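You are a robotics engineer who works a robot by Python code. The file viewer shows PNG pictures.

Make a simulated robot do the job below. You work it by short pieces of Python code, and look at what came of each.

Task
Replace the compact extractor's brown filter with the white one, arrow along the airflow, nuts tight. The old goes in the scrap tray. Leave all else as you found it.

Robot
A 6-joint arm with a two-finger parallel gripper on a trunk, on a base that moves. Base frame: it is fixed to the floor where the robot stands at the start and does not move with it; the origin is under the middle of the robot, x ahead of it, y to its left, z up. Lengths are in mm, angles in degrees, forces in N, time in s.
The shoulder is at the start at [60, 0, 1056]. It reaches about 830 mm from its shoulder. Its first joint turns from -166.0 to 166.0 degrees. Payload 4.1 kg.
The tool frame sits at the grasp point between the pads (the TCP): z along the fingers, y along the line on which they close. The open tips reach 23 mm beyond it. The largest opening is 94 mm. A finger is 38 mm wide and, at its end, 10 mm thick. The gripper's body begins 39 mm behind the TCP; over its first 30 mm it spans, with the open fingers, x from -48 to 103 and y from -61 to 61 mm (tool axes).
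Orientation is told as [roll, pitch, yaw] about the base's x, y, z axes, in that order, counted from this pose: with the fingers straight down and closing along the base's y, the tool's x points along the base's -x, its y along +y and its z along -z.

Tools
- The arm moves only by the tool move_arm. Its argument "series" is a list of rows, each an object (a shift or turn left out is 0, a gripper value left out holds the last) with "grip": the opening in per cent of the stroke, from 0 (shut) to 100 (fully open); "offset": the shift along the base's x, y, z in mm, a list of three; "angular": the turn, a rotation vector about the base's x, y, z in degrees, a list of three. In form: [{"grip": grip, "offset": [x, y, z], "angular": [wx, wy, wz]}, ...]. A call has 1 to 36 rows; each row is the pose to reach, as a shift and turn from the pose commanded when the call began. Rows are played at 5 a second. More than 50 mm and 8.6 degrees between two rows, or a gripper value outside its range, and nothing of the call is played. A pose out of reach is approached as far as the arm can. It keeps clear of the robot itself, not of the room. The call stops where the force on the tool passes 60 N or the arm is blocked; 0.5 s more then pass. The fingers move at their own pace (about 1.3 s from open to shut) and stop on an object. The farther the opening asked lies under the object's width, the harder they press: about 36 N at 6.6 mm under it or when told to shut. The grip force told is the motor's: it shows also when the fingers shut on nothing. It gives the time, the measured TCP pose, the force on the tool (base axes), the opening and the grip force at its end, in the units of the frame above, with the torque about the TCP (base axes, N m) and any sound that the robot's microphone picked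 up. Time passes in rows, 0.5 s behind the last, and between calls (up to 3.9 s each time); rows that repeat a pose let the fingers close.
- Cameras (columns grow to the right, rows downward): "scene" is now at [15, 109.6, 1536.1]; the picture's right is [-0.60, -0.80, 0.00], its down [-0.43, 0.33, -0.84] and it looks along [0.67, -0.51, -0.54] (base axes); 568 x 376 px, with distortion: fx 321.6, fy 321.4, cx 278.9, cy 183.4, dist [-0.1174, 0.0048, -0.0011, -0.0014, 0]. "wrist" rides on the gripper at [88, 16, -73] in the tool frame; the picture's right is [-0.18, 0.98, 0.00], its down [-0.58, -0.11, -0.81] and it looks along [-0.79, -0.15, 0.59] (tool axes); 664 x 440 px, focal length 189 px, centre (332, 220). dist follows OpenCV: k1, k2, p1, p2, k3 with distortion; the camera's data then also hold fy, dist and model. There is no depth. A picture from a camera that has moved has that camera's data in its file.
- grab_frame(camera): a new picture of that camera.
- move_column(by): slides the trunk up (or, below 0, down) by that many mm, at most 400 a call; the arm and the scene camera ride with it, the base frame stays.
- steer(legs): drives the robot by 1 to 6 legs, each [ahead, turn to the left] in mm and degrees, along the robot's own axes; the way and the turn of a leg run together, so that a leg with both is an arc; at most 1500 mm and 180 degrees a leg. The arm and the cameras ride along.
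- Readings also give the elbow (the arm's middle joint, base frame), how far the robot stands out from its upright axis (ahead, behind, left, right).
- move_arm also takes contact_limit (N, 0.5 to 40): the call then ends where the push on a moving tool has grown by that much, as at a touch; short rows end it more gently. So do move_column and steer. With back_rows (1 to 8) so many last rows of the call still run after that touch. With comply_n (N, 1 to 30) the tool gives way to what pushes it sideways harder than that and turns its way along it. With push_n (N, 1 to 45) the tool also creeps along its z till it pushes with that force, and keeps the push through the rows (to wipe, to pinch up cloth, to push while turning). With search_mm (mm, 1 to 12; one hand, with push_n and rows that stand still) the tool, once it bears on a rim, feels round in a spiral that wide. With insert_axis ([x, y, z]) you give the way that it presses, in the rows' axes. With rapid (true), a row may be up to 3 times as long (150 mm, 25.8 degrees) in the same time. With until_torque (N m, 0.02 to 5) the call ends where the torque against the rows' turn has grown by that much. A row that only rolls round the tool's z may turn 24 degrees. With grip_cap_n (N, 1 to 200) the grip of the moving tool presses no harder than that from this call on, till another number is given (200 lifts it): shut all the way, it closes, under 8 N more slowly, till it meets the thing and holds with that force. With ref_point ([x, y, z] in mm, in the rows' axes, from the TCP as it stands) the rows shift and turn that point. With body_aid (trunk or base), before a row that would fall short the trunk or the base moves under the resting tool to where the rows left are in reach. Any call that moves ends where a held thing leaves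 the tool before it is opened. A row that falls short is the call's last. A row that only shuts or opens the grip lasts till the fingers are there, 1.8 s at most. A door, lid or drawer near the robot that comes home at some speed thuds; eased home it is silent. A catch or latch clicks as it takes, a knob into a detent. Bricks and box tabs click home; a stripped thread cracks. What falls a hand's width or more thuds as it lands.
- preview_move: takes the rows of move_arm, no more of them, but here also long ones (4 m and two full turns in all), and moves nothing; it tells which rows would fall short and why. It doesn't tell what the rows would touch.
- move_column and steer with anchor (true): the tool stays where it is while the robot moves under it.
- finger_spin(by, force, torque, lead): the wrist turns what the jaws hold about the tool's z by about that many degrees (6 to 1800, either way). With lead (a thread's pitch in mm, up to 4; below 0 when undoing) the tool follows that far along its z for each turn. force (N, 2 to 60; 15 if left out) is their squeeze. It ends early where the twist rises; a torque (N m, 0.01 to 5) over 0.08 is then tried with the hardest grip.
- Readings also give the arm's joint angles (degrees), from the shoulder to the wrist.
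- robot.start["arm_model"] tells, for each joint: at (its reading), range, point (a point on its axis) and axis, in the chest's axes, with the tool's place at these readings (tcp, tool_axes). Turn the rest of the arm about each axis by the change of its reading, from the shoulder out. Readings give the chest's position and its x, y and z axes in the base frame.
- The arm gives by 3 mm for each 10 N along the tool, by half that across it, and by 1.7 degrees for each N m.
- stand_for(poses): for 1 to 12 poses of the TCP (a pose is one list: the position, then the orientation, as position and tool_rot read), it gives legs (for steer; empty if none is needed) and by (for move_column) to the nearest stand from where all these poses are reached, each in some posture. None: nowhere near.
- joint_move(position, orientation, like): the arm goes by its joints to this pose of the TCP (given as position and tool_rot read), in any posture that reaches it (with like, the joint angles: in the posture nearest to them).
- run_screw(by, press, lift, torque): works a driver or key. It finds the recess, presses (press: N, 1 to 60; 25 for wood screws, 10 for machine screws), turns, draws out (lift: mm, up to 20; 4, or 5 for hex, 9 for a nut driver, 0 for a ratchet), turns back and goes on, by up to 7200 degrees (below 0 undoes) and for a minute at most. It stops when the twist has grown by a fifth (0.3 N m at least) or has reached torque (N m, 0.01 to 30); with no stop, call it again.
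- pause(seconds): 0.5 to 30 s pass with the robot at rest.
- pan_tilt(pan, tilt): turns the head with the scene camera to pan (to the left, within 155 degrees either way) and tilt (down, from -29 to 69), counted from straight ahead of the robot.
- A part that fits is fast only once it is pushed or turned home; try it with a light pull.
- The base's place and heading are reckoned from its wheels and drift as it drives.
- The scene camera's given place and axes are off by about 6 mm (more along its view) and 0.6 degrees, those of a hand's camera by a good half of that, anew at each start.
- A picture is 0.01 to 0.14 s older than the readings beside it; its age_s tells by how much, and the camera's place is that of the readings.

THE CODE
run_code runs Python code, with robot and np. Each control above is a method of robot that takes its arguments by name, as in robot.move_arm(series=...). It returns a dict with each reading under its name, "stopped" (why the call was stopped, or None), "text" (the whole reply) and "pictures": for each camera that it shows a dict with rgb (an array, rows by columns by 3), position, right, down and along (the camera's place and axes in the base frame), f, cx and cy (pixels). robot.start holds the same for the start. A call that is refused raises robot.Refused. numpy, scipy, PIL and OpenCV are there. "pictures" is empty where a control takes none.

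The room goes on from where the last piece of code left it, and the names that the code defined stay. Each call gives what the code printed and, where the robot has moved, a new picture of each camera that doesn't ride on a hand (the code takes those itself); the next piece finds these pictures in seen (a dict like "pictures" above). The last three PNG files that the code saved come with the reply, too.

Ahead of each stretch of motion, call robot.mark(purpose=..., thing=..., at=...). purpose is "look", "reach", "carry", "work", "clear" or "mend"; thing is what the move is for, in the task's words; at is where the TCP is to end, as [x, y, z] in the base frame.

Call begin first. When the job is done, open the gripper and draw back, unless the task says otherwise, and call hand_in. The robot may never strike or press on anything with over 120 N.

Request:
begin()

```text
The code runs in /workdir/runs/start0.
time: 0.0
position: [302.4, -305.5, 1101.8]
tool_rot: [-0.1, 0.0, 0.0]
wrist_force: [0.0, -0.5, 0.1]
torque: [0.05, -0.04, 0.0]
finger_gap: 94.1
grasp_force: 0.1
joint angles: [51.6, 4.7, 0.0, 105.8, 0.0, 69.5, -51.6]
elbow: [96.9, -49.3, 1364.0]
trunk travel left (down, up): [-486.0, 104.0]
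robot x, y, heading: [0.0, -0.0, -0.3]
stands out: [355.0, 255.0, 268.0, 367.0]
chest position: [-0.5, -0.5, 1055.9]
chest axes: [[1.0, 0.0, 0.0], [0.0, 1.0, 0.0], [0.0, 0.0, 1.0]]
head pan, tilt: [-37.1, 32.9]
at 0 s; pictures: scene
```

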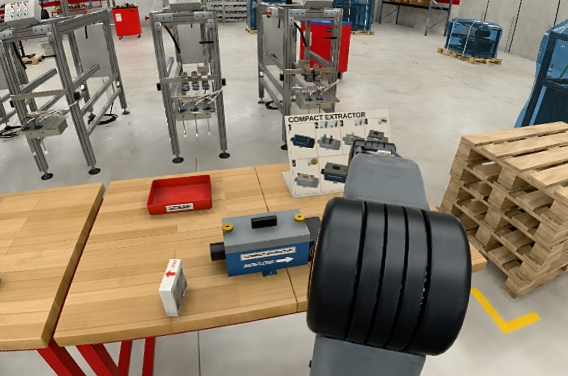

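```python
from PIL import Image
import cv2, json
print(robot.start.keys())
for k,v in robot.start.items():
    if k not in('pictures','text'): print(k,v)
s=robot.grab_frame(camera='scene')
print(s.keys())
p=s['pictures']['scene']
print({k:v for k,v in p.items() if k!='rgb'})
def save(p,name,box=None,sc=2):
    a=p['rgb'] if isinstance(p,dict) else p
    im=Image.fromarray(np.asarray(a).astype(np.uint8))
    if box: im=im.crop(box)
    im=im.resize((int(im.width*sc),int(im.height*sc)),Image.LANCZOS)
    im.save(name)
save(p,'a.png',(130,160,340,330),5)
save(p,'b.png',(270,100,410,210),7)
w=robot.grab_frame(camera='wrist')['pictures']['wrist']
print({k:v for k,v in w.items() if k!='rgb'})
save(w,'c.png',None,2)
```

```text
dict_keys(['stopped', 'text', 'time', 'position', 'tool_rot', 'wrist_force', 'torque', 'finger_gap', 'grasp_force', 'joint angles', 'elbow', 'trunk travel left (down, up)', 'robot x, y, heading', 'stands out', 'chest position', 'chest axes', 'head pan, tilt', 'pictures', 'arm_model'])
stopped None
time 0.0
position [302.4, -305.5, 1101.8]
tool_rot [-0.1, 0.0, 0.0]
wrist_force [0.0, -0.5, 0.1]
torque [0.05, -0.04, 0.0]
finger_gap 94.1
grasp_force 0.1
joint angles [51.6, 4.7, 0.0, 105.8, 0.0, 69.5, -51.6]
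elbow [96.9, -49.3, 1364.0]
trunk travel left (down, up) [-486.0, 104.0]
robot x, y, heading [0.0, -0.0, -0.3]
stands out [355.0, 255.0, 268.0, 367.0]
chest position [-0.5, -0.5, 1055.9]
chest axes [[1.0, 0.0, 0.0], [0.0, 1.0, 0.0], [0.0, 0.0, 1.0]]
head pan, tilt [-37.1, 32.9]
arm_model {'at': [51.59, 4.75, 0.0, 105.78, 0.0, 69.47, -51.59], 'range': [[-164.0, 164.0], [-84.0, 118.0], [0.0, 0.0], [2.0, 147.0], [-164.0, 164.0], [-115.0, 115.0], [-172.0, 172.0]], 'point': [[60.0, 0.0, -160.8], [60.0, 0.0, 0.1], [64.8, -6.1, 93.4], [98.5, -48.5, 308.2], [169.1, -137.6, 304.3], [302.4, -305.7, 224.0], [302.4, -305.7, 154.0]], 'axis': [[0.0, 0.0, -1.0], [0.7836, 0.6213, 0.0], [0.0, 0.0, 0.0], [0.7836, 0.6213, 0.0], [0.5819, -0.7338, -0.3507], [0.7835, 0.6213, -0.0001], [-0.0001, 0.0, -1.0]], 'slides': [False, False, False, False, False, False, False], 'tcp': [302.4, -305.7, 47.0], 'tool_axes': [[-1.0, 0.0, 0.0001], [0.0, 1.0, 0.0], [-0.0001, 0.0, -1.0]]}
dict_keys(['stopped', 'text', 'taken', 'pictures'])
{'position': array([  15. ,  109.6, 1536.1]), 'right': array([-0.6034, -0.7974,  0.    ]), 'down': array([-0.4331,  0.3278, -0.8396]), 'along': array([ 0.6695, -0.5066, -0.5432]), 'f': 321.6, 'cx': 278.9, 'cy': 183.4, 'fy': 321.4, 'dist': array([-0.1174,  0.0048, -0.0011, -0.0014,  0.    ]), 'model': 'radial', 'age_s': 0.045}
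{'position': array([ 216. , -290. , 1175.5]), 'right': array([ 1.846e-01,  9.828e-01, -2.000e-04]), 'down': array([ 0.5819, -0.1091,  0.8059]), 'along': array([ 0.792 , -0.1489, -0.5921]), 'f': 189.2, 'cx': 332.0, 'cy': 220.0, 'age_s': 0.046}
at 0 s; pictures: a.png, b.png, c.png
```

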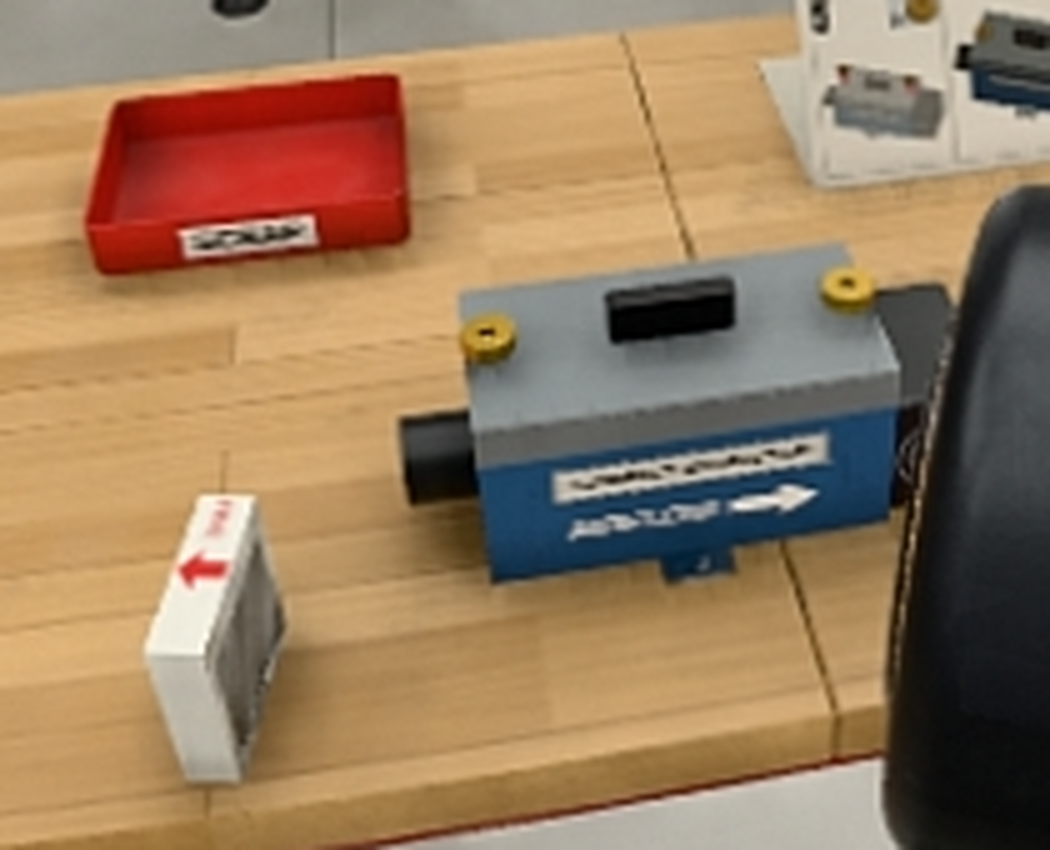

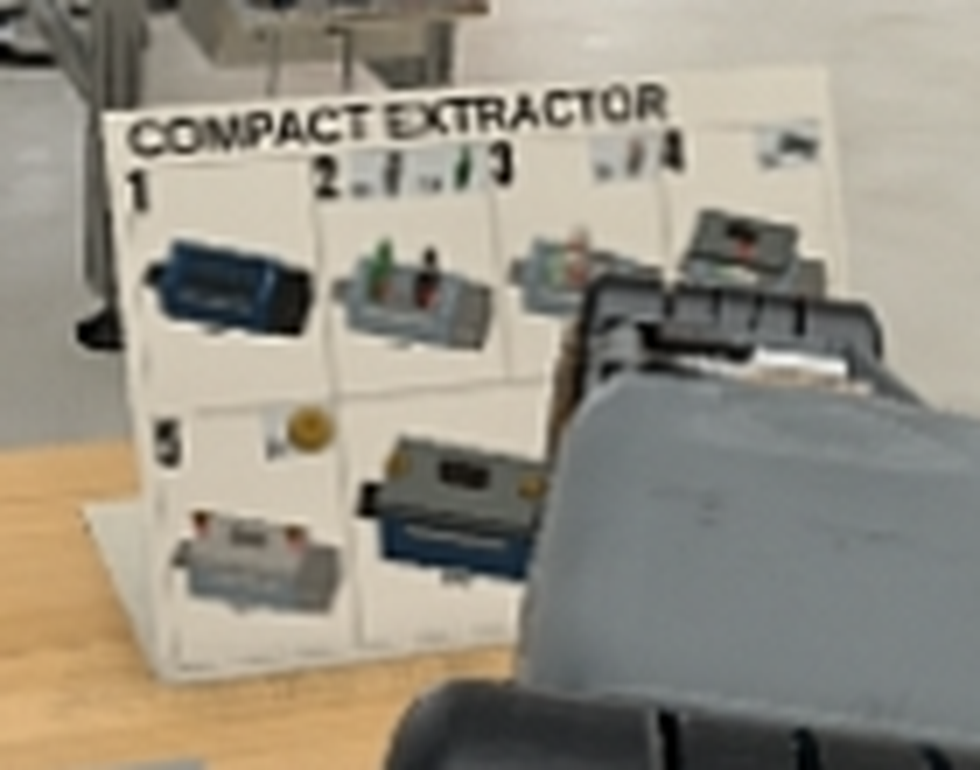

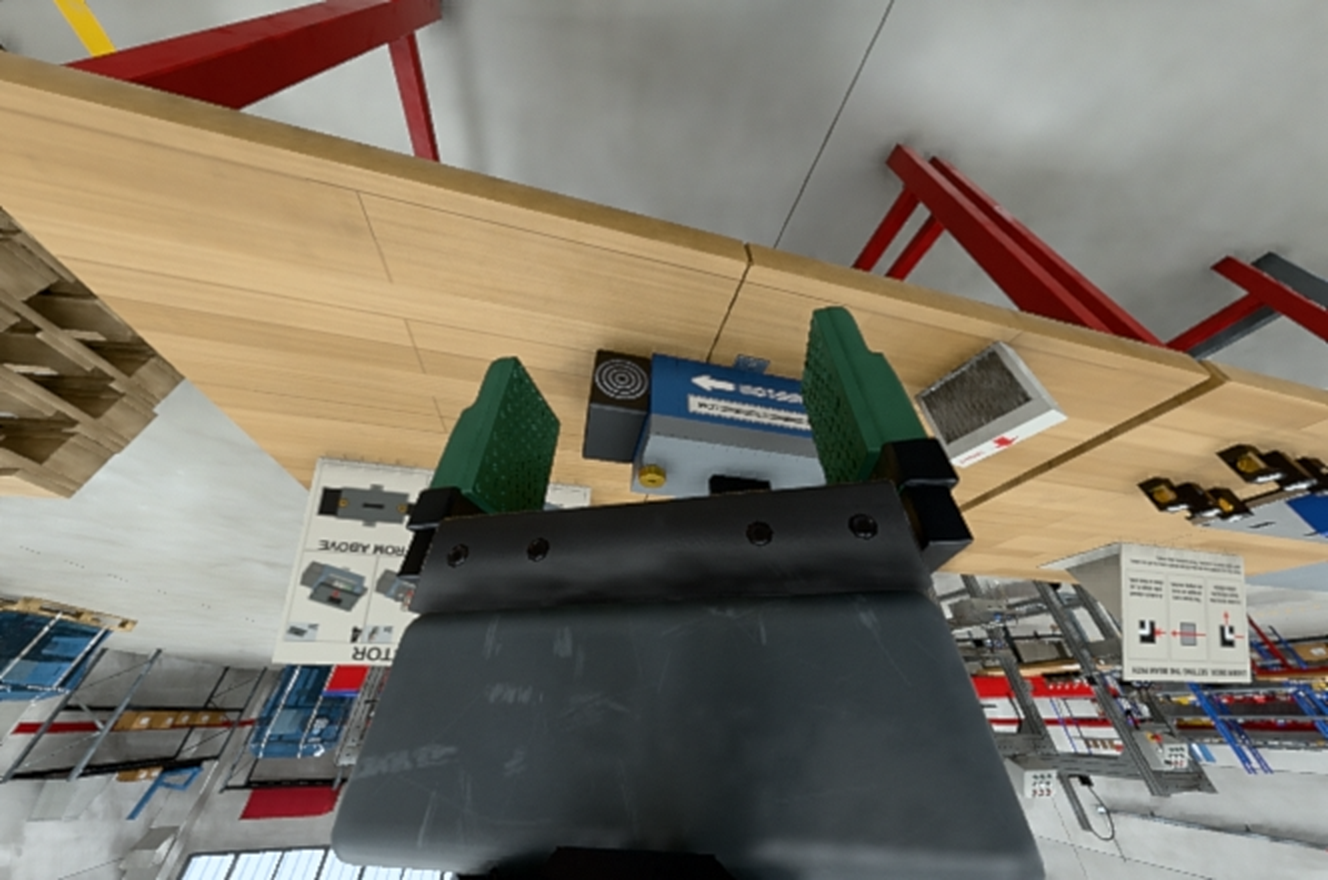

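```python
from scipy.spatial.transform import Rotation as Rot
from PIL import ImageDraw
S0=p; W0=w
def ray(c,u,v):
    fy=c.get('fy',c['f'])
    if 'dist' in c and c['dist'] is not None:
        K=np.array([[c['f'],0,c['cx']],[0,fy,c['cy']],[0,0,1]])
        x,y=cv2.undistortPointsIter(np.array([[[u,v]]],float),K,np.array(c['dist']),None,None,(3,50,1e-9))[0,0]
    else:
        x,y=(u-c['cx'])/c['f'],(v-c['cy'])/fy
    d=np.array(c['right'])*x+np.array(c['down'])*y+np.array(c['along'])
    return np.array(c['position'],float),d/np.linalg.norm(d)
def proj(c,P):
    P=np.atleast_2d(P).astype(float)-np.array(c['position'])
    x=P@np.array(c['right']);y=P@np.array(c['down']);z=P@np.array(c['along'])
    x=x/z;y=y/z
    if 'dist' in c and c['dist'] is not None:
        k1,k2,p1,p2,k3=c['dist'];r2=x*x+y*y;k=1+k1*r2+k2*r2*r2+k3*r2**3
        x,y=x*k+2*p1*x*y+p2*(r2+2*x*x),y*k+p1*(r2+2*y*y)+2*p2*x*y
    return np.stack([x*c['f']+c['cx'],y*c.get('fy',c['f'])+c['cy']],1)
def onz(c,u,v,z):
    o,d=ray(c,u,v);return o+d*(z-o[2])/d[2]
def tri(*obs):
    A=np.zeros((3,3));b=np.zeros(3);R=[]
    for c,u,v in obs:
        o,d=ray(c,u,v);M=np.eye(3)-np.outer(d,d);A+=M;b+=M@o;R.append((o,M))
    P=np.linalg.solve(A,b)
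    return P.round(1),[round(float(np.linalg.norm(M@(P-o))),1) for o,M in R]
def view(c,name,box,sc,step=10,pts=None):
    a=c['rgb'] if isinstance(c,dict) else c
    im=Image.fromarray(np.asarray(a).astype(np.uint8)).crop(box)
    im=im.resize((int(im.width*sc),int(im.height*sc)),Image.BICUBIC)
    d=ImageDraw.Draw(im)
    for u in range(-(-box[0]//step)*step,box[2],step):
        x=(u-box[0]+.5)*sc; d.line([x,0,x,8],fill=(255,0,255)); d.text((x+2,8),str(u),fill=(255,0,255))
    for v in range(-(-box[1]//step)*step,box[3],step):
        y=(v-box[1]+.5)*sc; d.line([0,y,8,y],fill=(255,0,255)); d.text((10,y-5),str(v),fill=(255,0,255))
    if pts is not None:
        for u,v in proj(c,pts):
            x=(u-box[0]+.5)*sc;y=(v-box[1]+.5)*sc
            d.line([x-5,y,x+5,y],fill=(0,255,0));d.line([x,y-5,x,y+5],fill=(0,255,0))
    im.save(name)
def avg(cam,n=6):
    fs=[robot.grab_frame(camera=cam)['pictures'][cam] for i in range(n)]
    c=dict(fs[-1]); c['rgb']=np.mean([f['rgb'] for f in fs],0).round().astype(np.uint8); return c
S0=avg('scene');W0=avg('wrist')
view(S0,'a.png',(200,195,330,290),8)
view(W0,'b.png',(280,160,420,260),8)
view(W0,'c.png',(440,160,550,250),8)
```

```text
at 0 s; pictures: a.png, b.png, c.png
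```

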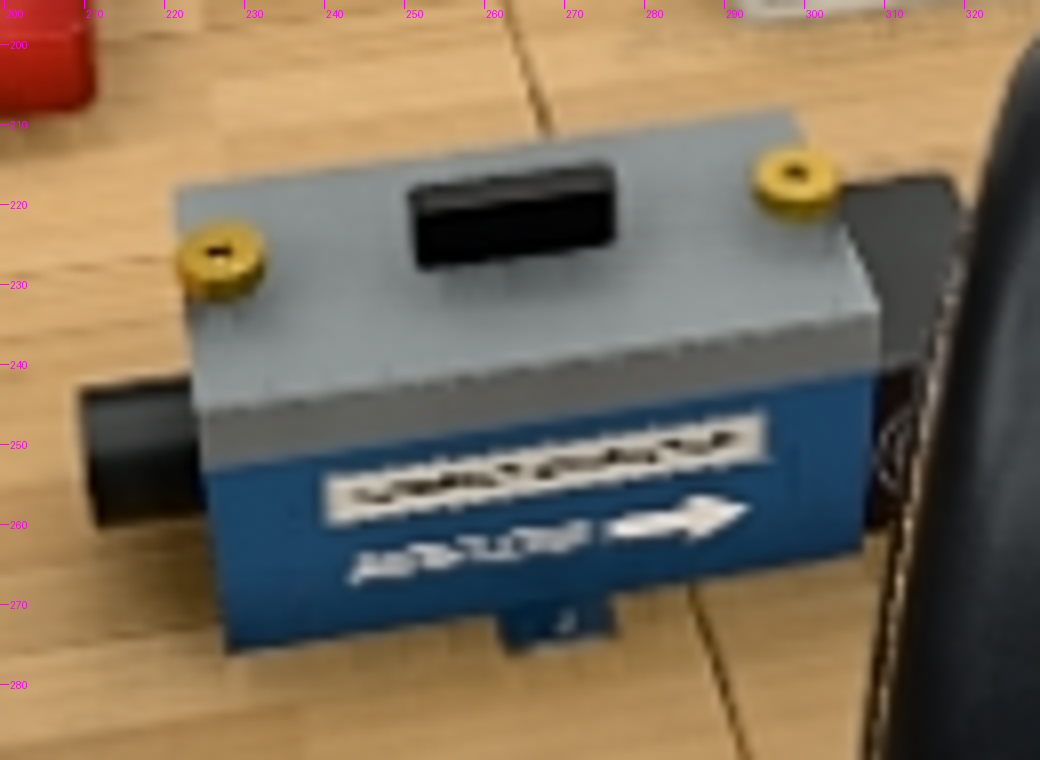

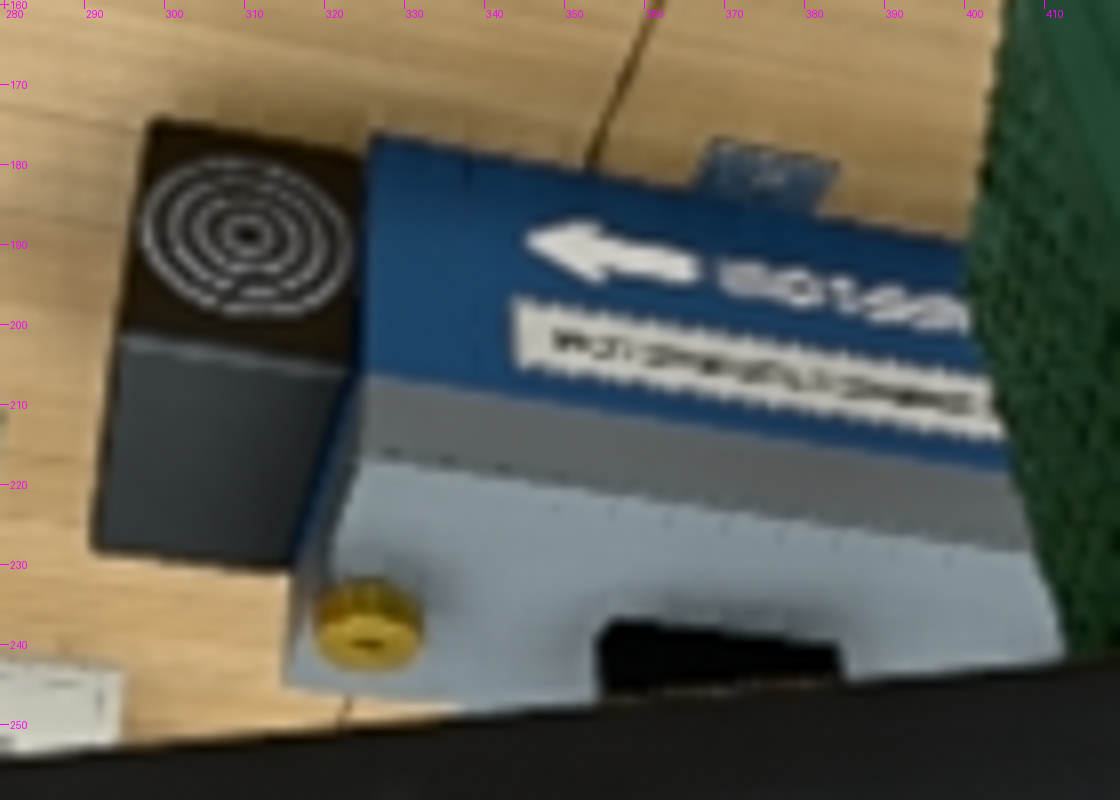

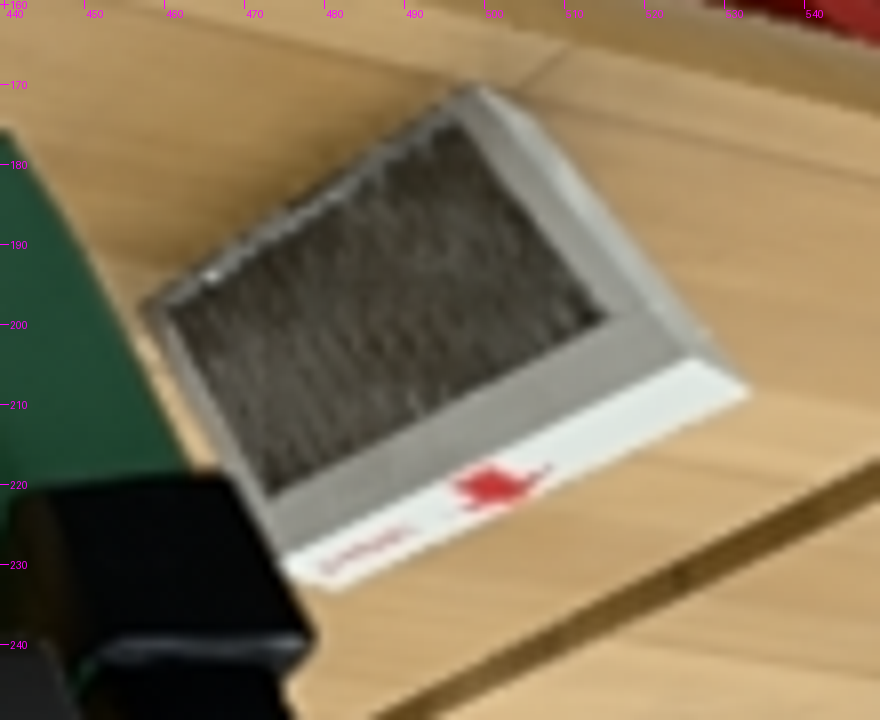

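```python
view(S0,'a.png',(145,250,205,325),12)
view(S0,'b.png',(140,165,225,225),10)
print('nutR',tri((S0,299,216.3),(W0,325.5,239.7)))
print('lid FR',tri((S0,309.3,233),(W0,324.3,216.5)))
print('lid BR',tri((S0,298.3,207.7),(W0,315,245)))
print('lid FR low',tri((S0,309,240.5),(W0,325,206)))
print('body FR bot',tri((S0,307.3,263.3),(W0,326,176)))
print('arrow tip',tri((S0,293.3,258),(W0,345,189.5)))
print('filter top near right',tri((S0,171,290.7),(W0,526.5,204)))
print('filter top near left',tri((S0,159,290.3),(W0,533.5,208.7)))
print('filter top far right',tri((S0,180.7,258.7),(W0,474.3,230)))
print('filter top far left',tri((S0,169.7,258.7),(W0,481,233.3)))
print('filter bot near right',tri((S0,177.5,316),(W0,499,170)))
```

```text
nutR (array([ 544.7, -363.2,  973.7]), [4.6, 4.6])
lid FR (array([ 491.2, -354.8,  954.2]), [4.8, 4.8])
lid BR (array([ 588.8, -398.3,  959.8]), [3.6, 3.6])
lid FR low (array([ 490. , -353.9,  928.6]), [5.3, 5.3])
body FR bot (array([ 493.5, -355.5,  834.4]), [5.8, 5.8])
arrow tip (array([ 509.6, -314.9,  869.3]), [5.9, 5.9])
filter top near right (array([545.9,  22.1, 936.7]), [4.4, 4.4])
filter top near left (array([564.3,  44.7, 936.2]), [4.8, 4.8])
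filter top far right (array([626.8, -37.8, 937. ]), [3.5, 3.5])
filter top far left (array([646.3, -15.3, 935.4]), [4.3, 4.3])
filter bot near right (array([550.2,  25.5, 833.9]), [4.1, 4.1])
at 0 s; pictures: a.png, b.png
```

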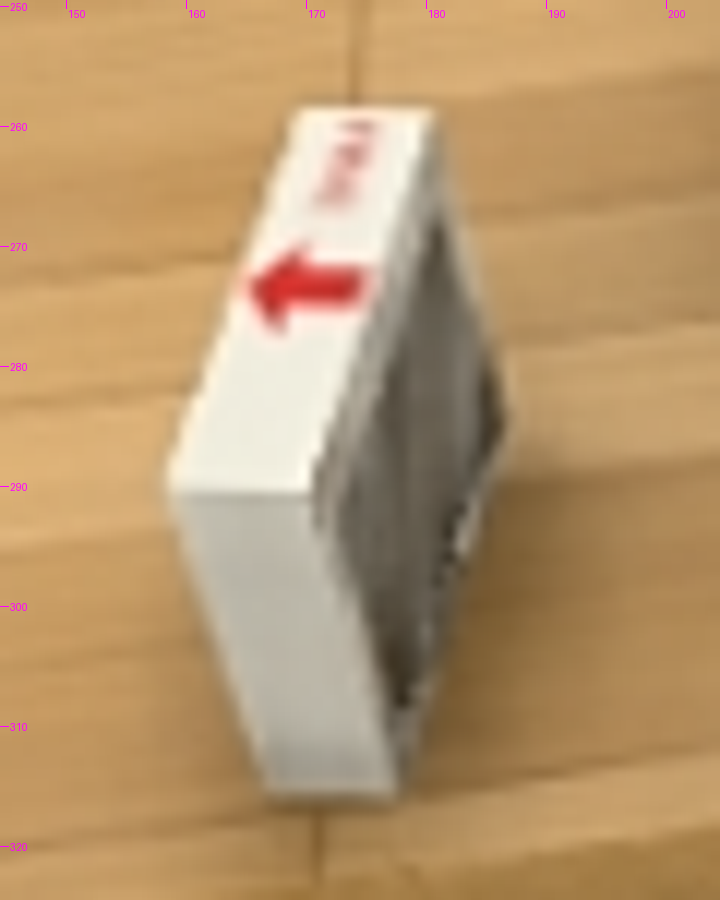

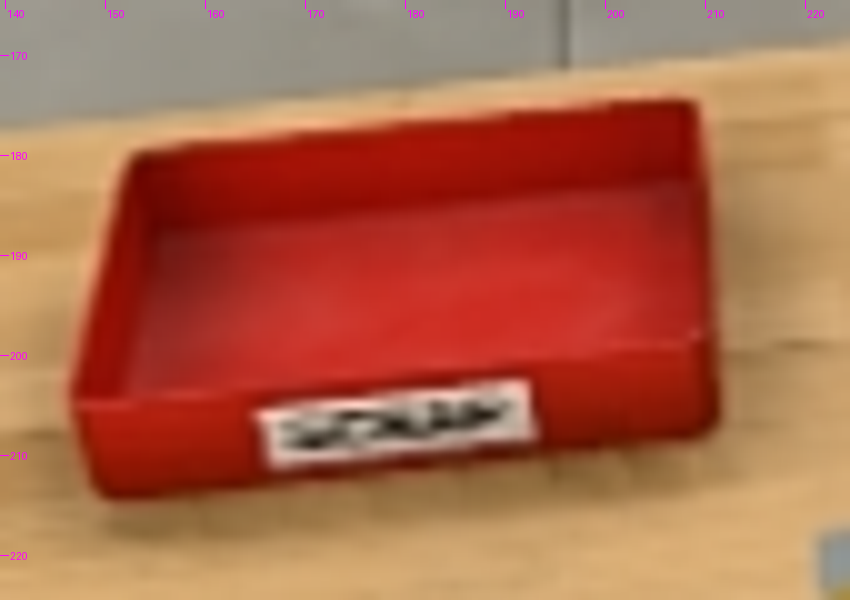

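```python
np.set_printoptions(precision=1,suppress=True)
for n,u,v,z in [('nutR',299,216.3,974),('nutL',227,226,974),('lidFL',224,245.7,956),('lidFR',309.3,233,956),('lidBL',221,217.7,956),('lidBR',298.3,207.7,956),('hbotL',251.7,228,956),('hbotR',276.3,224.7,956),('htopL',251,219.7,984),('htopR',276.3,216.5,984),('htopLb',250.5,217.7,984),('botFL',227.7,276,833),('botFR',307.3,263.3,833),
 ('trayFLb',149.5,214.5,833),('trayFRb',211.3,208,833),('trayFLt',146.7,205,873),('trayFRt',210.7,198.3,873),('trayBLt',152.3,179.7,873),('trayBRt',209,174.3,873),
 ('tabFL',54,336,833),('tabF',298,302,833),('tabFR',487,260,833),('tabBL',110,181,833),('tabB',255,166,833),('cardFL',293,197,833),('cardBL',282,172,833)]:
    print(n,onz(S0,u,v,z))
print(robot.preview_move.__doc__)
print([m for m in dir(robot) if not m.startswith('_')])
```

```text
nutR [ 539.5 -357.5  974. ]
nutL [ 623.9 -176.7  974. ]
lidFL [ 579.8 -140.9  956. ]
lidFR [ 484.5 -348.3  956. ]
lidBL [ 685.7 -190.1  956. ]
lidBR [ 588.9 -397.1  956. ]
hbotL [ 595.3 -236.1  956. ]
hbotR [ 565.9 -298.2  956. ]
htopL [ 597.1 -236.5  984. ]
htopR [ 567.  -299.2  984. ]
htopLb [ 605.1 -240.1  984. ]
botFL [ 585.9 -142.2  833. ]
botFR [ 487.8 -352.5  833. ]
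trayFLb [996.5 -55.5 833. ]
trayFRb [ 898.3 -252.3  833. ]
trayFLt [1000.   -55.7  873. ]
trayFRt [ 900.7 -256.4  873. ]
trayBLt [1153.7 -127.9  873. ]
trayBRt [1053.7 -326.8  873. ]
tabFL [662.4 311.9 833. ]
tabF [ 399.9 -243.9  833. ]
tabFR [ 145.5 -795.4  833. ]
tabBL [1324.3    9.5  833. ]
tabB [1057.3 -547.4  833. ]
cardFL [ 773.9 -531.5  833. ]
cardBL [ 944.9 -610.6  833. ]
None
['Refused', 'start']
at 0 s; pictures: none, as the robot has not moved
```

```python
def tryit(f,**k):
    try:
        r=f(**k); return r
    except robot.Refused as e:
        print('REFUSED',e)
for poses in ([[624,-177,980,0,0,-25],[540,-357,980,0,0,-25],[596,3,925,0,0,-37]],
              [[1010,-185,940,0,0,-25]],
              [[990,-175,940,0,0,-25]],
              [[1010,-185,940,0,-20,-25]],
              [[1010,-185,940,0,-40,-25]],
              [[1010,-185,940,0,0,-25],[624,-177,980,0,0,-25],[540,-357,980,0,0,-25],[596,3,925,0,0,-37]]):
    r=tryit(robot.stand_for,poses=poses); print(r)
```

```text
{'stopped': None, 'text': 'legs: [[0.0, -45.0], [106.1, 0.0], [0.0, 45.0]]\nby: 0.0', 'legs': [[0.0, -45.0], [106.1, 0.0], [0.0, 45.0]], 'by': 0.0, 'pictures': {}}
{'stopped': None, 'text': 'legs: [[0.0, -18.4], [474.3, 0.0], [0.0, 18.4]]\nby: -200.0', 'legs': [[0.0, -18.4], [474.3, 0.0], [0.0, 18.4]], 'by': -200.0, 'pictures': {}}
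{'stopped': None, 'text': 'legs: [[0.0, -18.4], [474.3, 0.0], [0.0, 18.4]]\nby: -200.0', 'legs': [[0.0, -18.4], [474.3, 0.0], [0.0, 18.4]], 'by': -200.0, 'pictures': {}}
{'stopped': None, 'text': 'legs: [[0.0, -9.5], [456.2, 0.0], [0.0, 9.5]]\nby: -200.0', 'legs': [[0.0, -9.5], [456.2, 0.0], [0.0, 9.5]], 'by': -200.0, 'pictures': {}}
{'stopped': None, 'text': 'legs: [[0.0, -11.3], [382.4, 0.0], [0.0, 11.3]]\nby: -200.0', 'legs': [[0.0, -11.3], [382.4, 0.0], [0.0, 11.3]], 'by': -200.0, 'pictures': {}}
{'stopped': None, 'text': 'legs: None\nby: None', 'legs': None, 'by': None, 'pictures': {}}
at 0 s; pictures: scene
```

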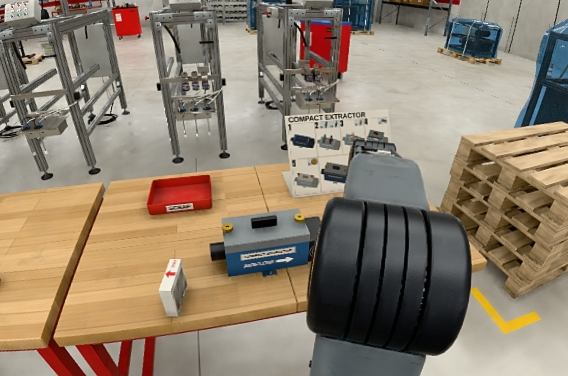

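```python
robot.mark(purpose='look',thing='room between the base and the bench',at=[302,-305,1102])
r=robot.pan_tilt(pan=0,tilt=60); print(r['text'])
S1=avg('scene'); save(S1,'a.png',None,2)
print({k:v for k,v in S1.items() if k!='rgb'})
```

```text
time: 1.4
position: [302.4, -305.5, 1101.8]
tool_rot: [-0.1, 0.0, 0.0]
wrist_force: [0.1, -0.4, -0.4]
torque: [0.0, 0.0, 0.04]
finger_gap: 94.1
grasp_force: 0.0
joint angles: [51.6, 4.7, 0.0, 105.8, 0.0, 69.5, -51.6]
elbow: [96.9, -49.3, 1364.0]
trunk travel left (down, up): [-486.0, 104.0]
robot x, y, heading: [0.0, -0.0, -0.3]
stands out: [355.0, 255.0, 276.0, 367.0]
chest position: [-0.5, -0.5, 1055.9]
chest axes: [[1.0, 0.0, 0.0], [0.0, 1.0, 0.0], [0.0, 0.0, 1.0]]
head pan, tilt: [0.1, 60.1]
{'position': array([   9.5,  166.5, 1496.6]), 'right': array([ 0., -1.,  0.]), 'down': array([-0.9, -0. , -0.5]), 'along': array([ 0.5,  0. , -0.9]), 'f': 321.6, 'cx': 278.9, 'cy': 183.4, 'fy': 321.4, 'dist': array([-0.1,  0. , -0. , -0. ,  0. ]), 'model': 'radial', 'age_s': 0.041}
at 1 s; pictures: scene, a.png
```

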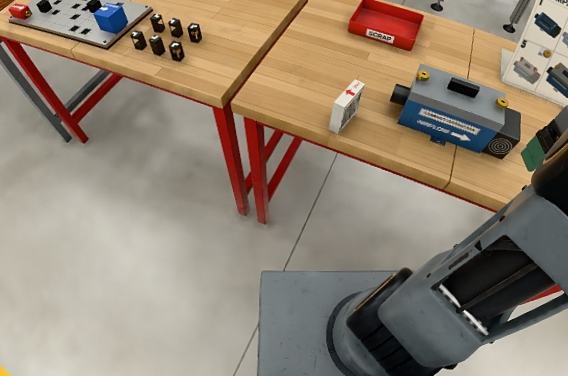

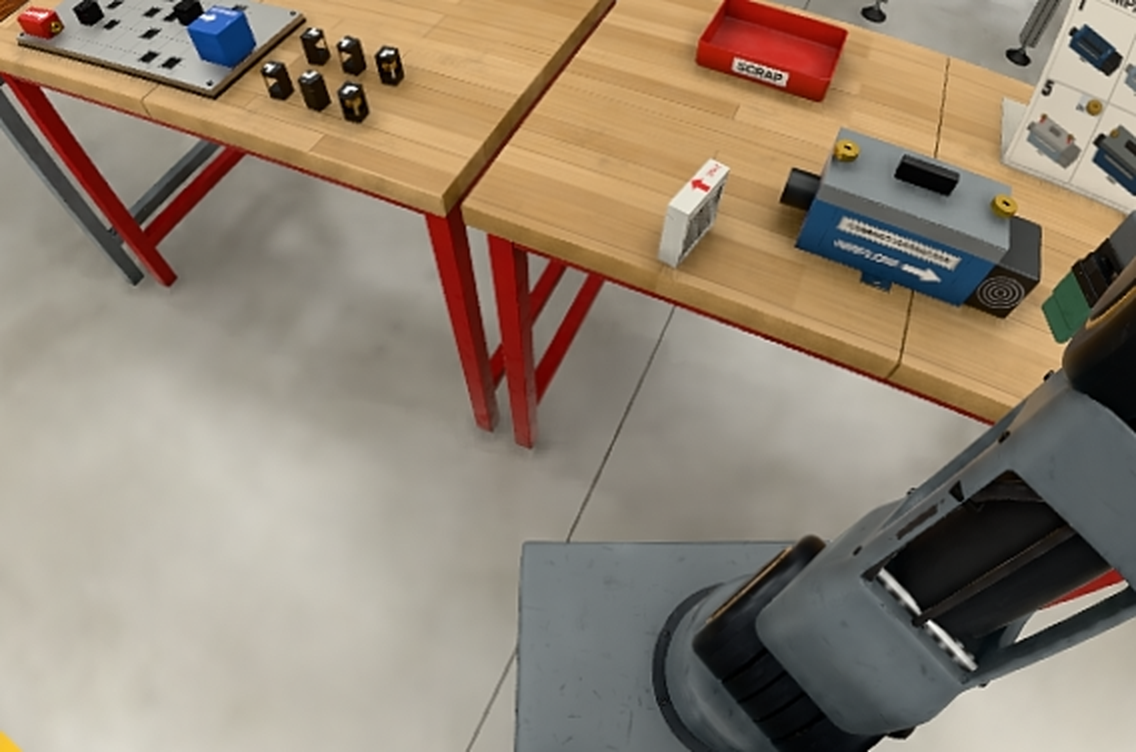

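```python
np.set_printoptions(precision=2,suppress=True)
for z in (300,600,700,750,800,850,895):
    print(z,onz(S1,261.5,271,z),onz(S1,258,375,z),onz(S1,326,335,z),onz(S1,355,293,z))
print(onz(S1,262,224,0))
view(S1,'a.png',(380,50,530,170),8)
view(S1,'b.png',(320,0,440,140),7)
```

```text
300 [319.61 232.   300.  ] [-34.89 235.1  300.  ] [ 92.14   3.2  300.  ] [ 235.68 -111.7   300.  ]
600 [241.86 215.58 600.  ] [-23.76 217.9  600.  ] [ 71.42  44.14 600.  ] [178.97 -41.95 600.  ]
700 [215.95 210.11 700.  ] [-20.05 212.17 700.  ] [ 64.51  57.79 700.  ] [160.07 -18.7  700.  ]
750 [202.99 207.37 750.  ] [-18.2 209.3 750. ] [ 61.06  64.61 750.  ] [150.62  -7.08 750.  ]
800 [190.03 204.63 800.  ] [-16.34 206.44 800.  ] [ 57.61  71.43 800.  ] [141.17   4.55 800.  ]
850 [177.07 201.9  850.  ] [-14.49 203.57 850.  ] [ 54.15  78.26 850.  ] [131.72  16.17 850.  ]
895 [165.41 199.43 895.  ] [-12.82 200.99 895.  ] [ 51.05  84.4  895.  ] [123.21  26.63 895.  ]
[635.68 252.25   0.  ]
at 1 s; pictures: a.png, b.png
```

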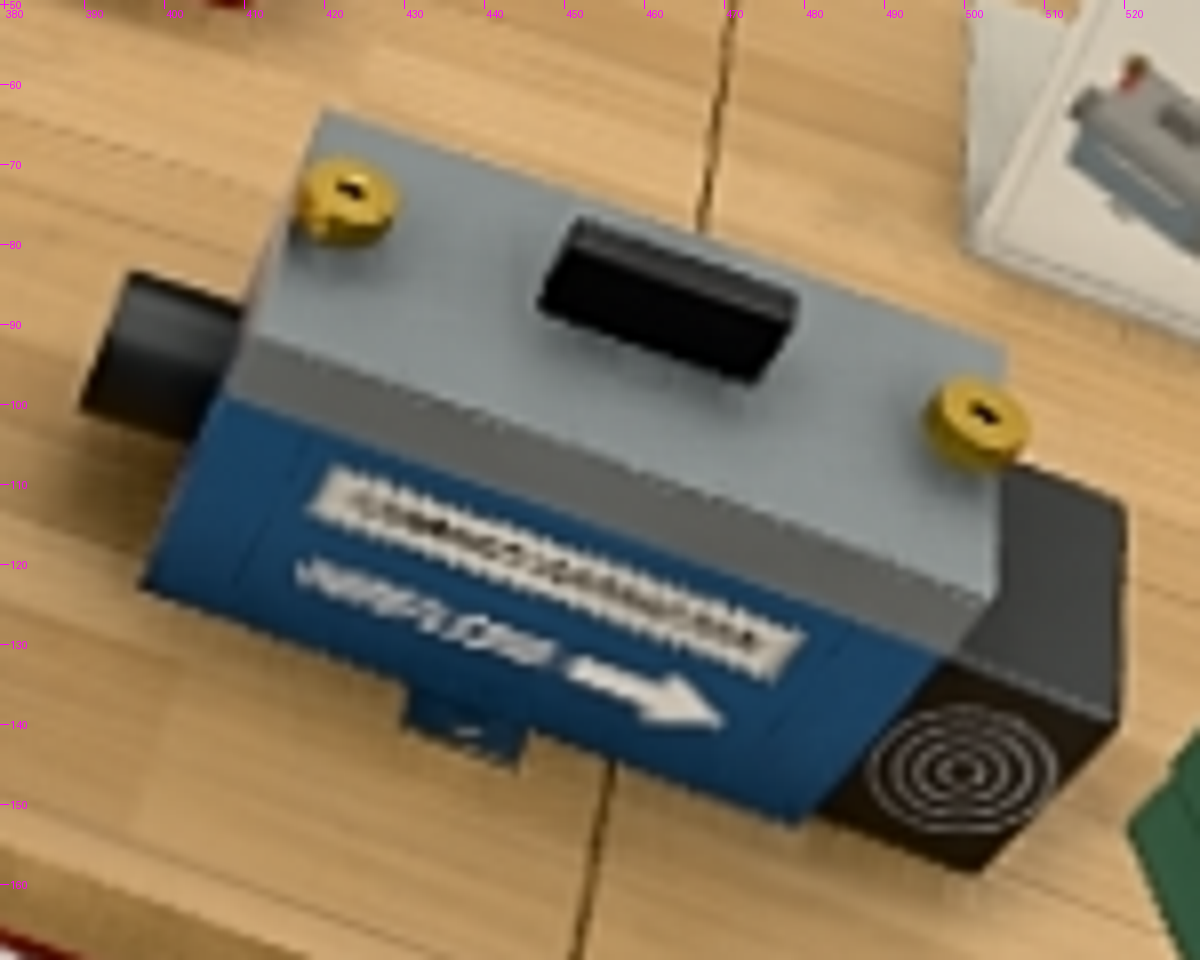

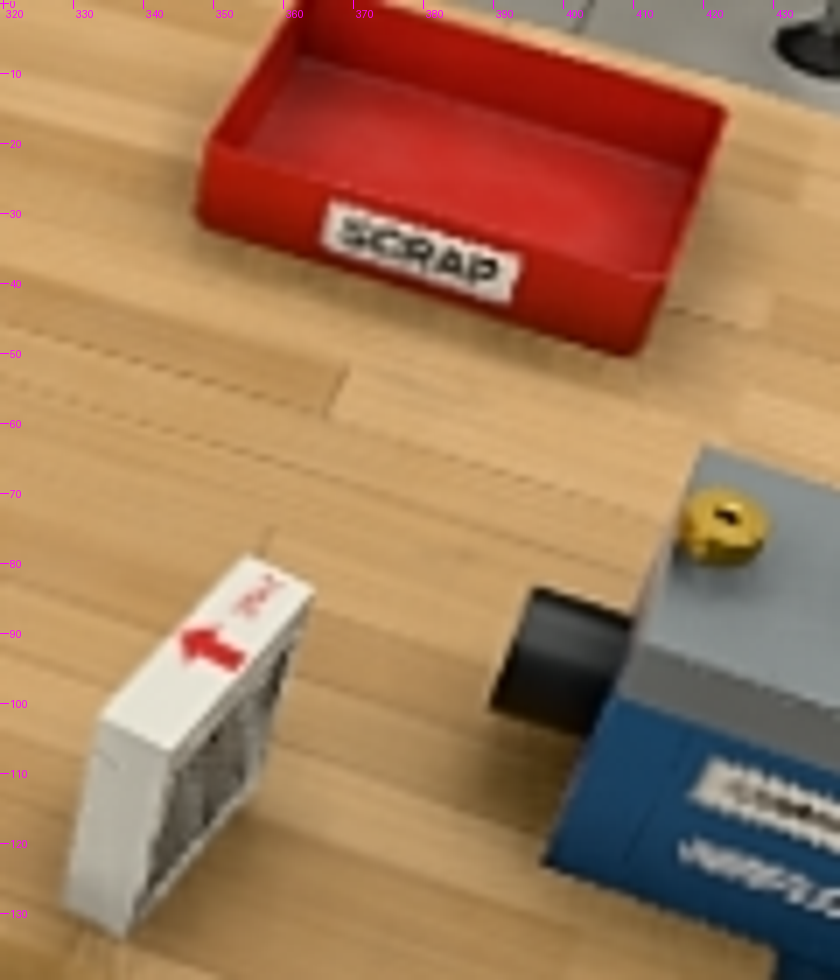

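```python
a=np.radians(-25);N=np.array([np.cos(a),np.sin(a),0]);T=np.array([-np.sin(a),np.cos(a),0])
def nt(P): return np.array([P@N,P@T,P[2]]).round(1)
view(S1,'a.png',(240,160,520,376),4,20)
for c,u,v in [(S1,231.5,101),(S1,448,181),(S0,298,302),(S0,54,336),(W0,373.5,122),(W0,0,25.5),(W0,600,180)]:
    print(nt(onz(c,u,v,833)))
P,e=tri((S1,448,181),(S0,297,302),(W0,373.5,122));print(nt(P),e)
P,e=tri((S1,502.3,101.3),(S0,299,216.3),(W0,325.5,239.7));print(P,nt(P),e)
for u,v,z in [(347.5,31,833),(409.5,50.5,833),(349,20,873),(415,39.5,873),(423.5,15,873)]: print(nt(onz(S1,u,v,z)))
```

```text
[470.7 551.9 833. ]
[468.1 -60.5 833. ]
[465.5 -52.  833. ]
[468.6 562.6 833. ]
[464.  -57.5 833. ]
[ 469.4 -569.8  833. ]
[456.7 520.4 833. ]
[465.8 -55.5 833.1] [4.7, 6.0, 2.4]
[ 534.3 -360.5  980.8] [ 636.6 -100.9  980.8] [4.5, 7.1, 4.1]
[930.3 359.1 833. ]
[927.  140.1 833. ]
[933.1 361.6 873. ]
[934.3 136.1 873. ]
[1097.6  135.5  873. ]
at 1 s; pictures: a.png
```

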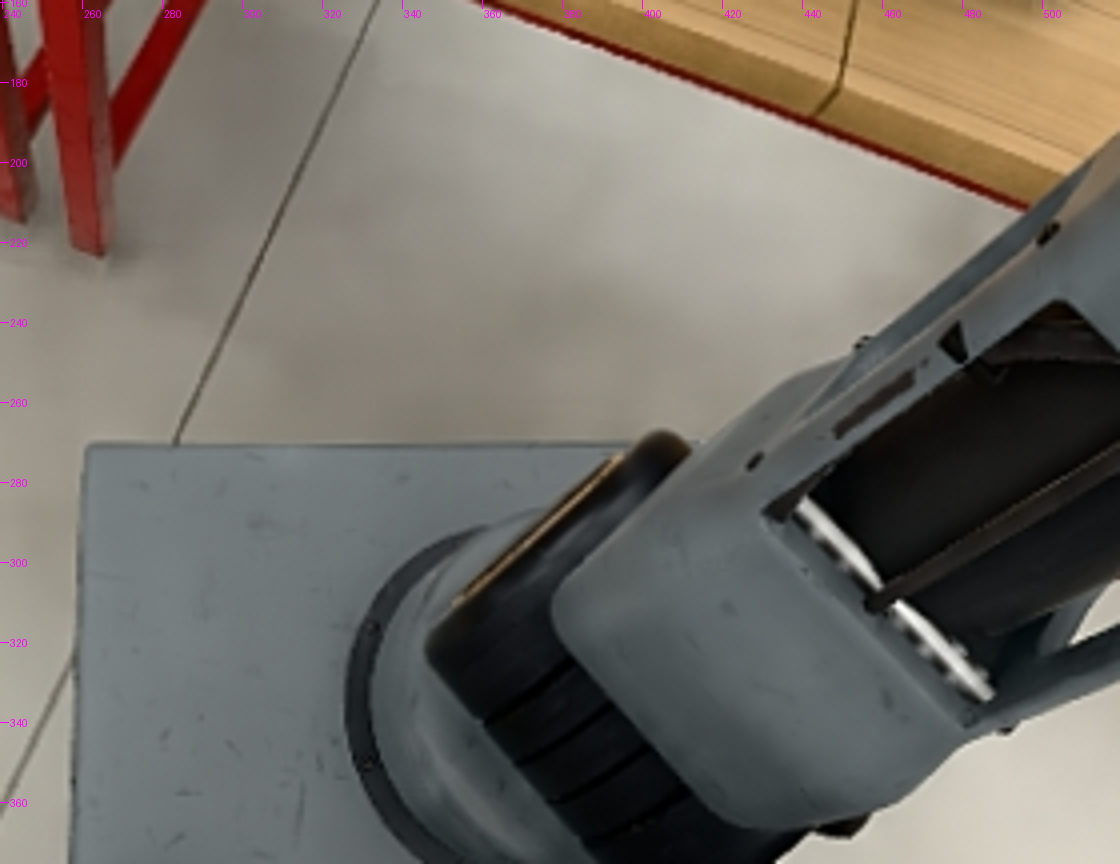

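```python
from scipy.optimize import least_squares
px=[(325.5,337),(361,291),(344.5,375),(331.3,313),(342,299.5),(329.5,357)]
for z in (700,750,800,830,860,895):
    Q=np.array([onz(S1,u,v,z)[:2] for u,v in px])
    f=least_squares(lambda x:np.linalg.norm(Q-x[:2],axis=1)-x[2],[60,0,80]); print(z,f.x,onz(S1,300,270.5,z))
```

```text
700 [ 58.51 -47.29 106.46] [217.24 114.14 700.  ]
750 [ 55.44 -33.87  99.78] [204.2  117.43 750.  ]
800 [ 52.36 -20.45  93.1 ] [191.16 120.71 800.  ]
830 [ 50.52 -12.4   89.09] [183.34 122.69 830.  ]
860 [48.67 -4.35 85.08] [175.52 124.66 860.  ]
895 [46.52  5.05 80.4 ] [166.39 126.96 895.  ]
at 1 s; pictures: none, as the robot has not moved
```

```python
def B(n,t,z): return N*n+T*t+np.array([0,0,z])
robot.mark(purpose='reach',thing='compact extractor',at=B(560,-226,1102).round().tolist())
r=robot.steer(legs=[[100,0],[172,-24.7]]); print(r['text'])
S2=avg('scene');W2=avg('wrist');save(S2,'a.png');save(W2,'b.png')
```

```text
time: 4.0
position: [407.0, -440.0, 1102.4]
tool_rot: [-0.1, 0.0, -24.9]
wrist_force: [-1.0, -1.0, 0.0]
torque: [0.0, 0.02, 0.0]
finger_gap: 94.1
grasp_force: 0.0
joint angles: [51.6, 4.7, 0.0, 105.8, 0.0, 69.5, -51.6]
elbow: [333.7, -122.0, 1363.6]
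trunk travel left (down, up): [-486.0, 104.0]
robot x, y, heading: [262.0, -35.8, -24.8]
stands out: [355.0, 256.0, 276.0, 367.0]
chest position: [263.9, -36.9, 1055.8]
chest axes: [[0.906, -0.4233, -0.0002], [0.4233, 0.906, 0.0001], [0.0001, -0.0001, 1.0]]
head pan, tilt: [0.1, 60.1]
at 4 s; pictures: scene, a.png, b.png
```

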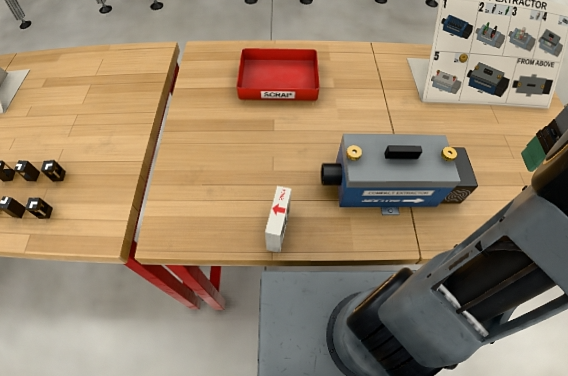

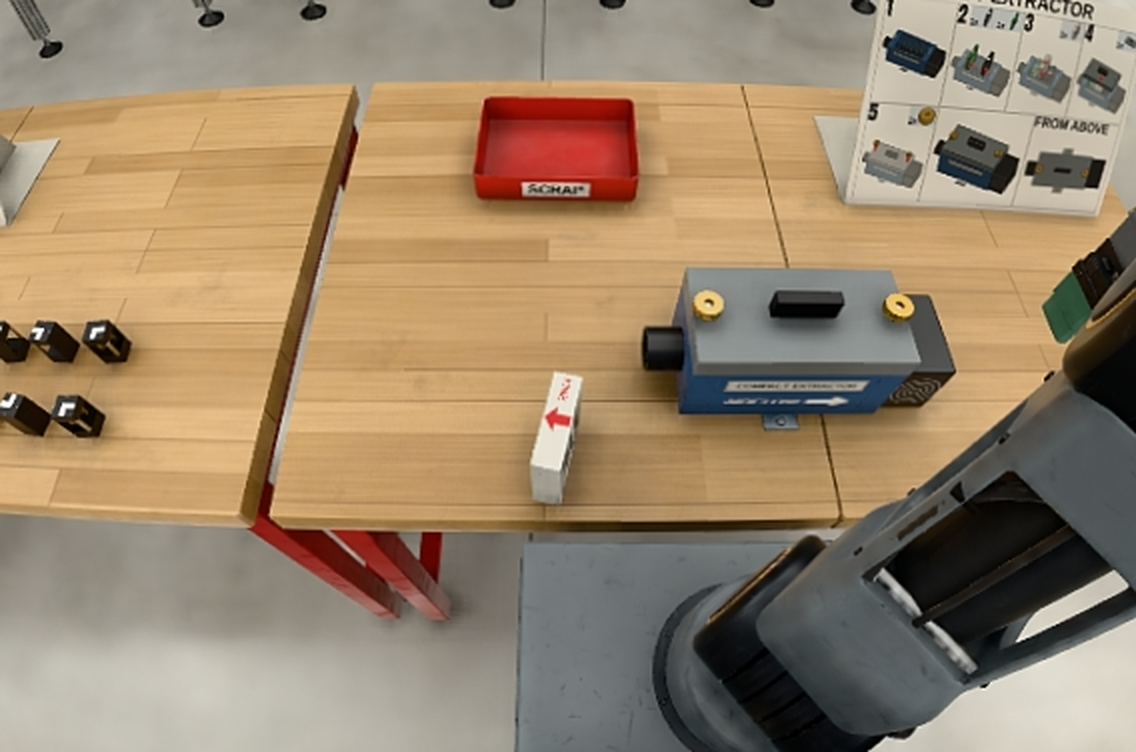

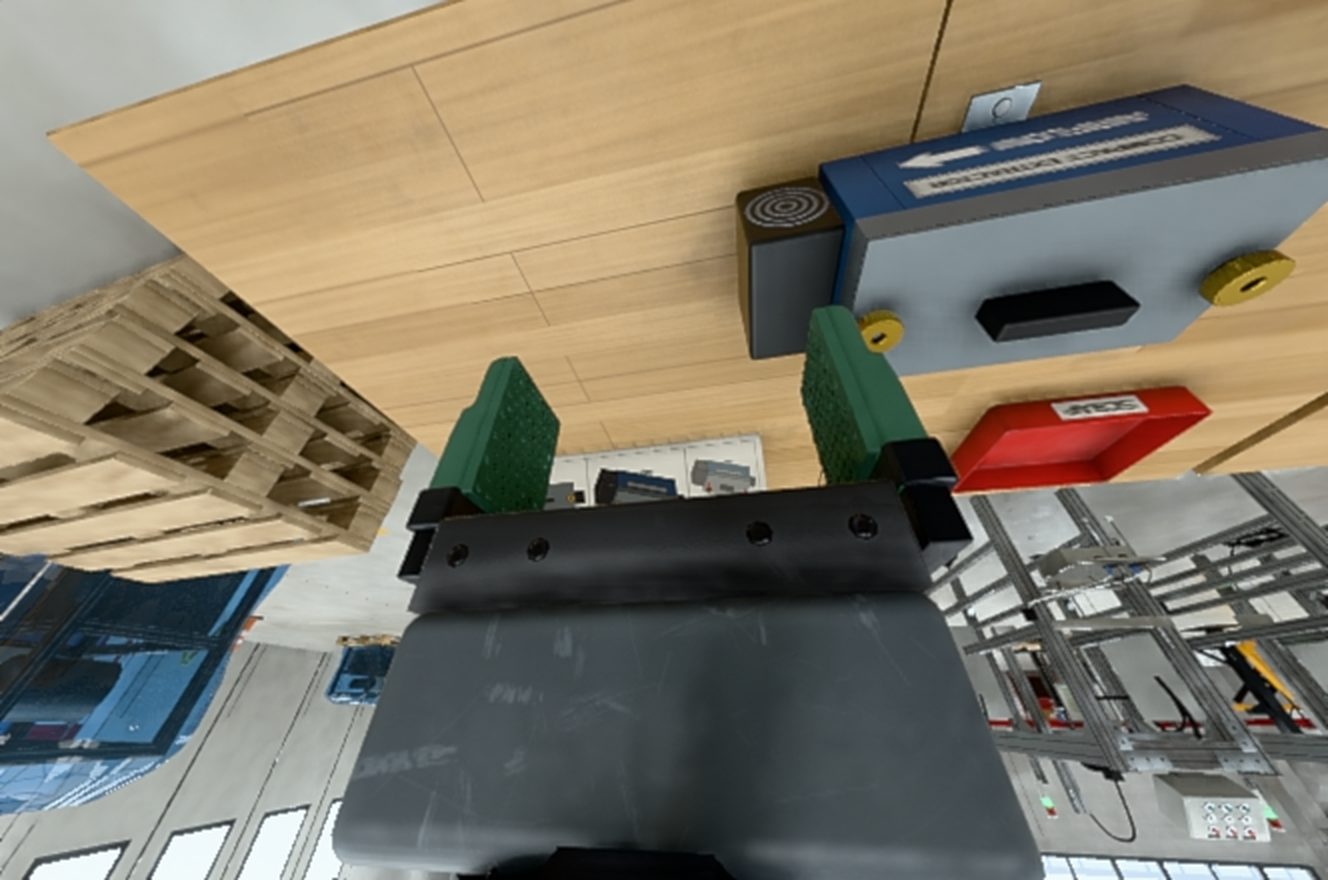

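```python
view(S2,'a.png',(315,120,485,225),7)
view(S2,'b.png',(415,0,568,112),8)
view(W2,'c.png',(400,30,664,200),5)
```

```text
at 4 s; pictures: a.png, b.png, c.png
```

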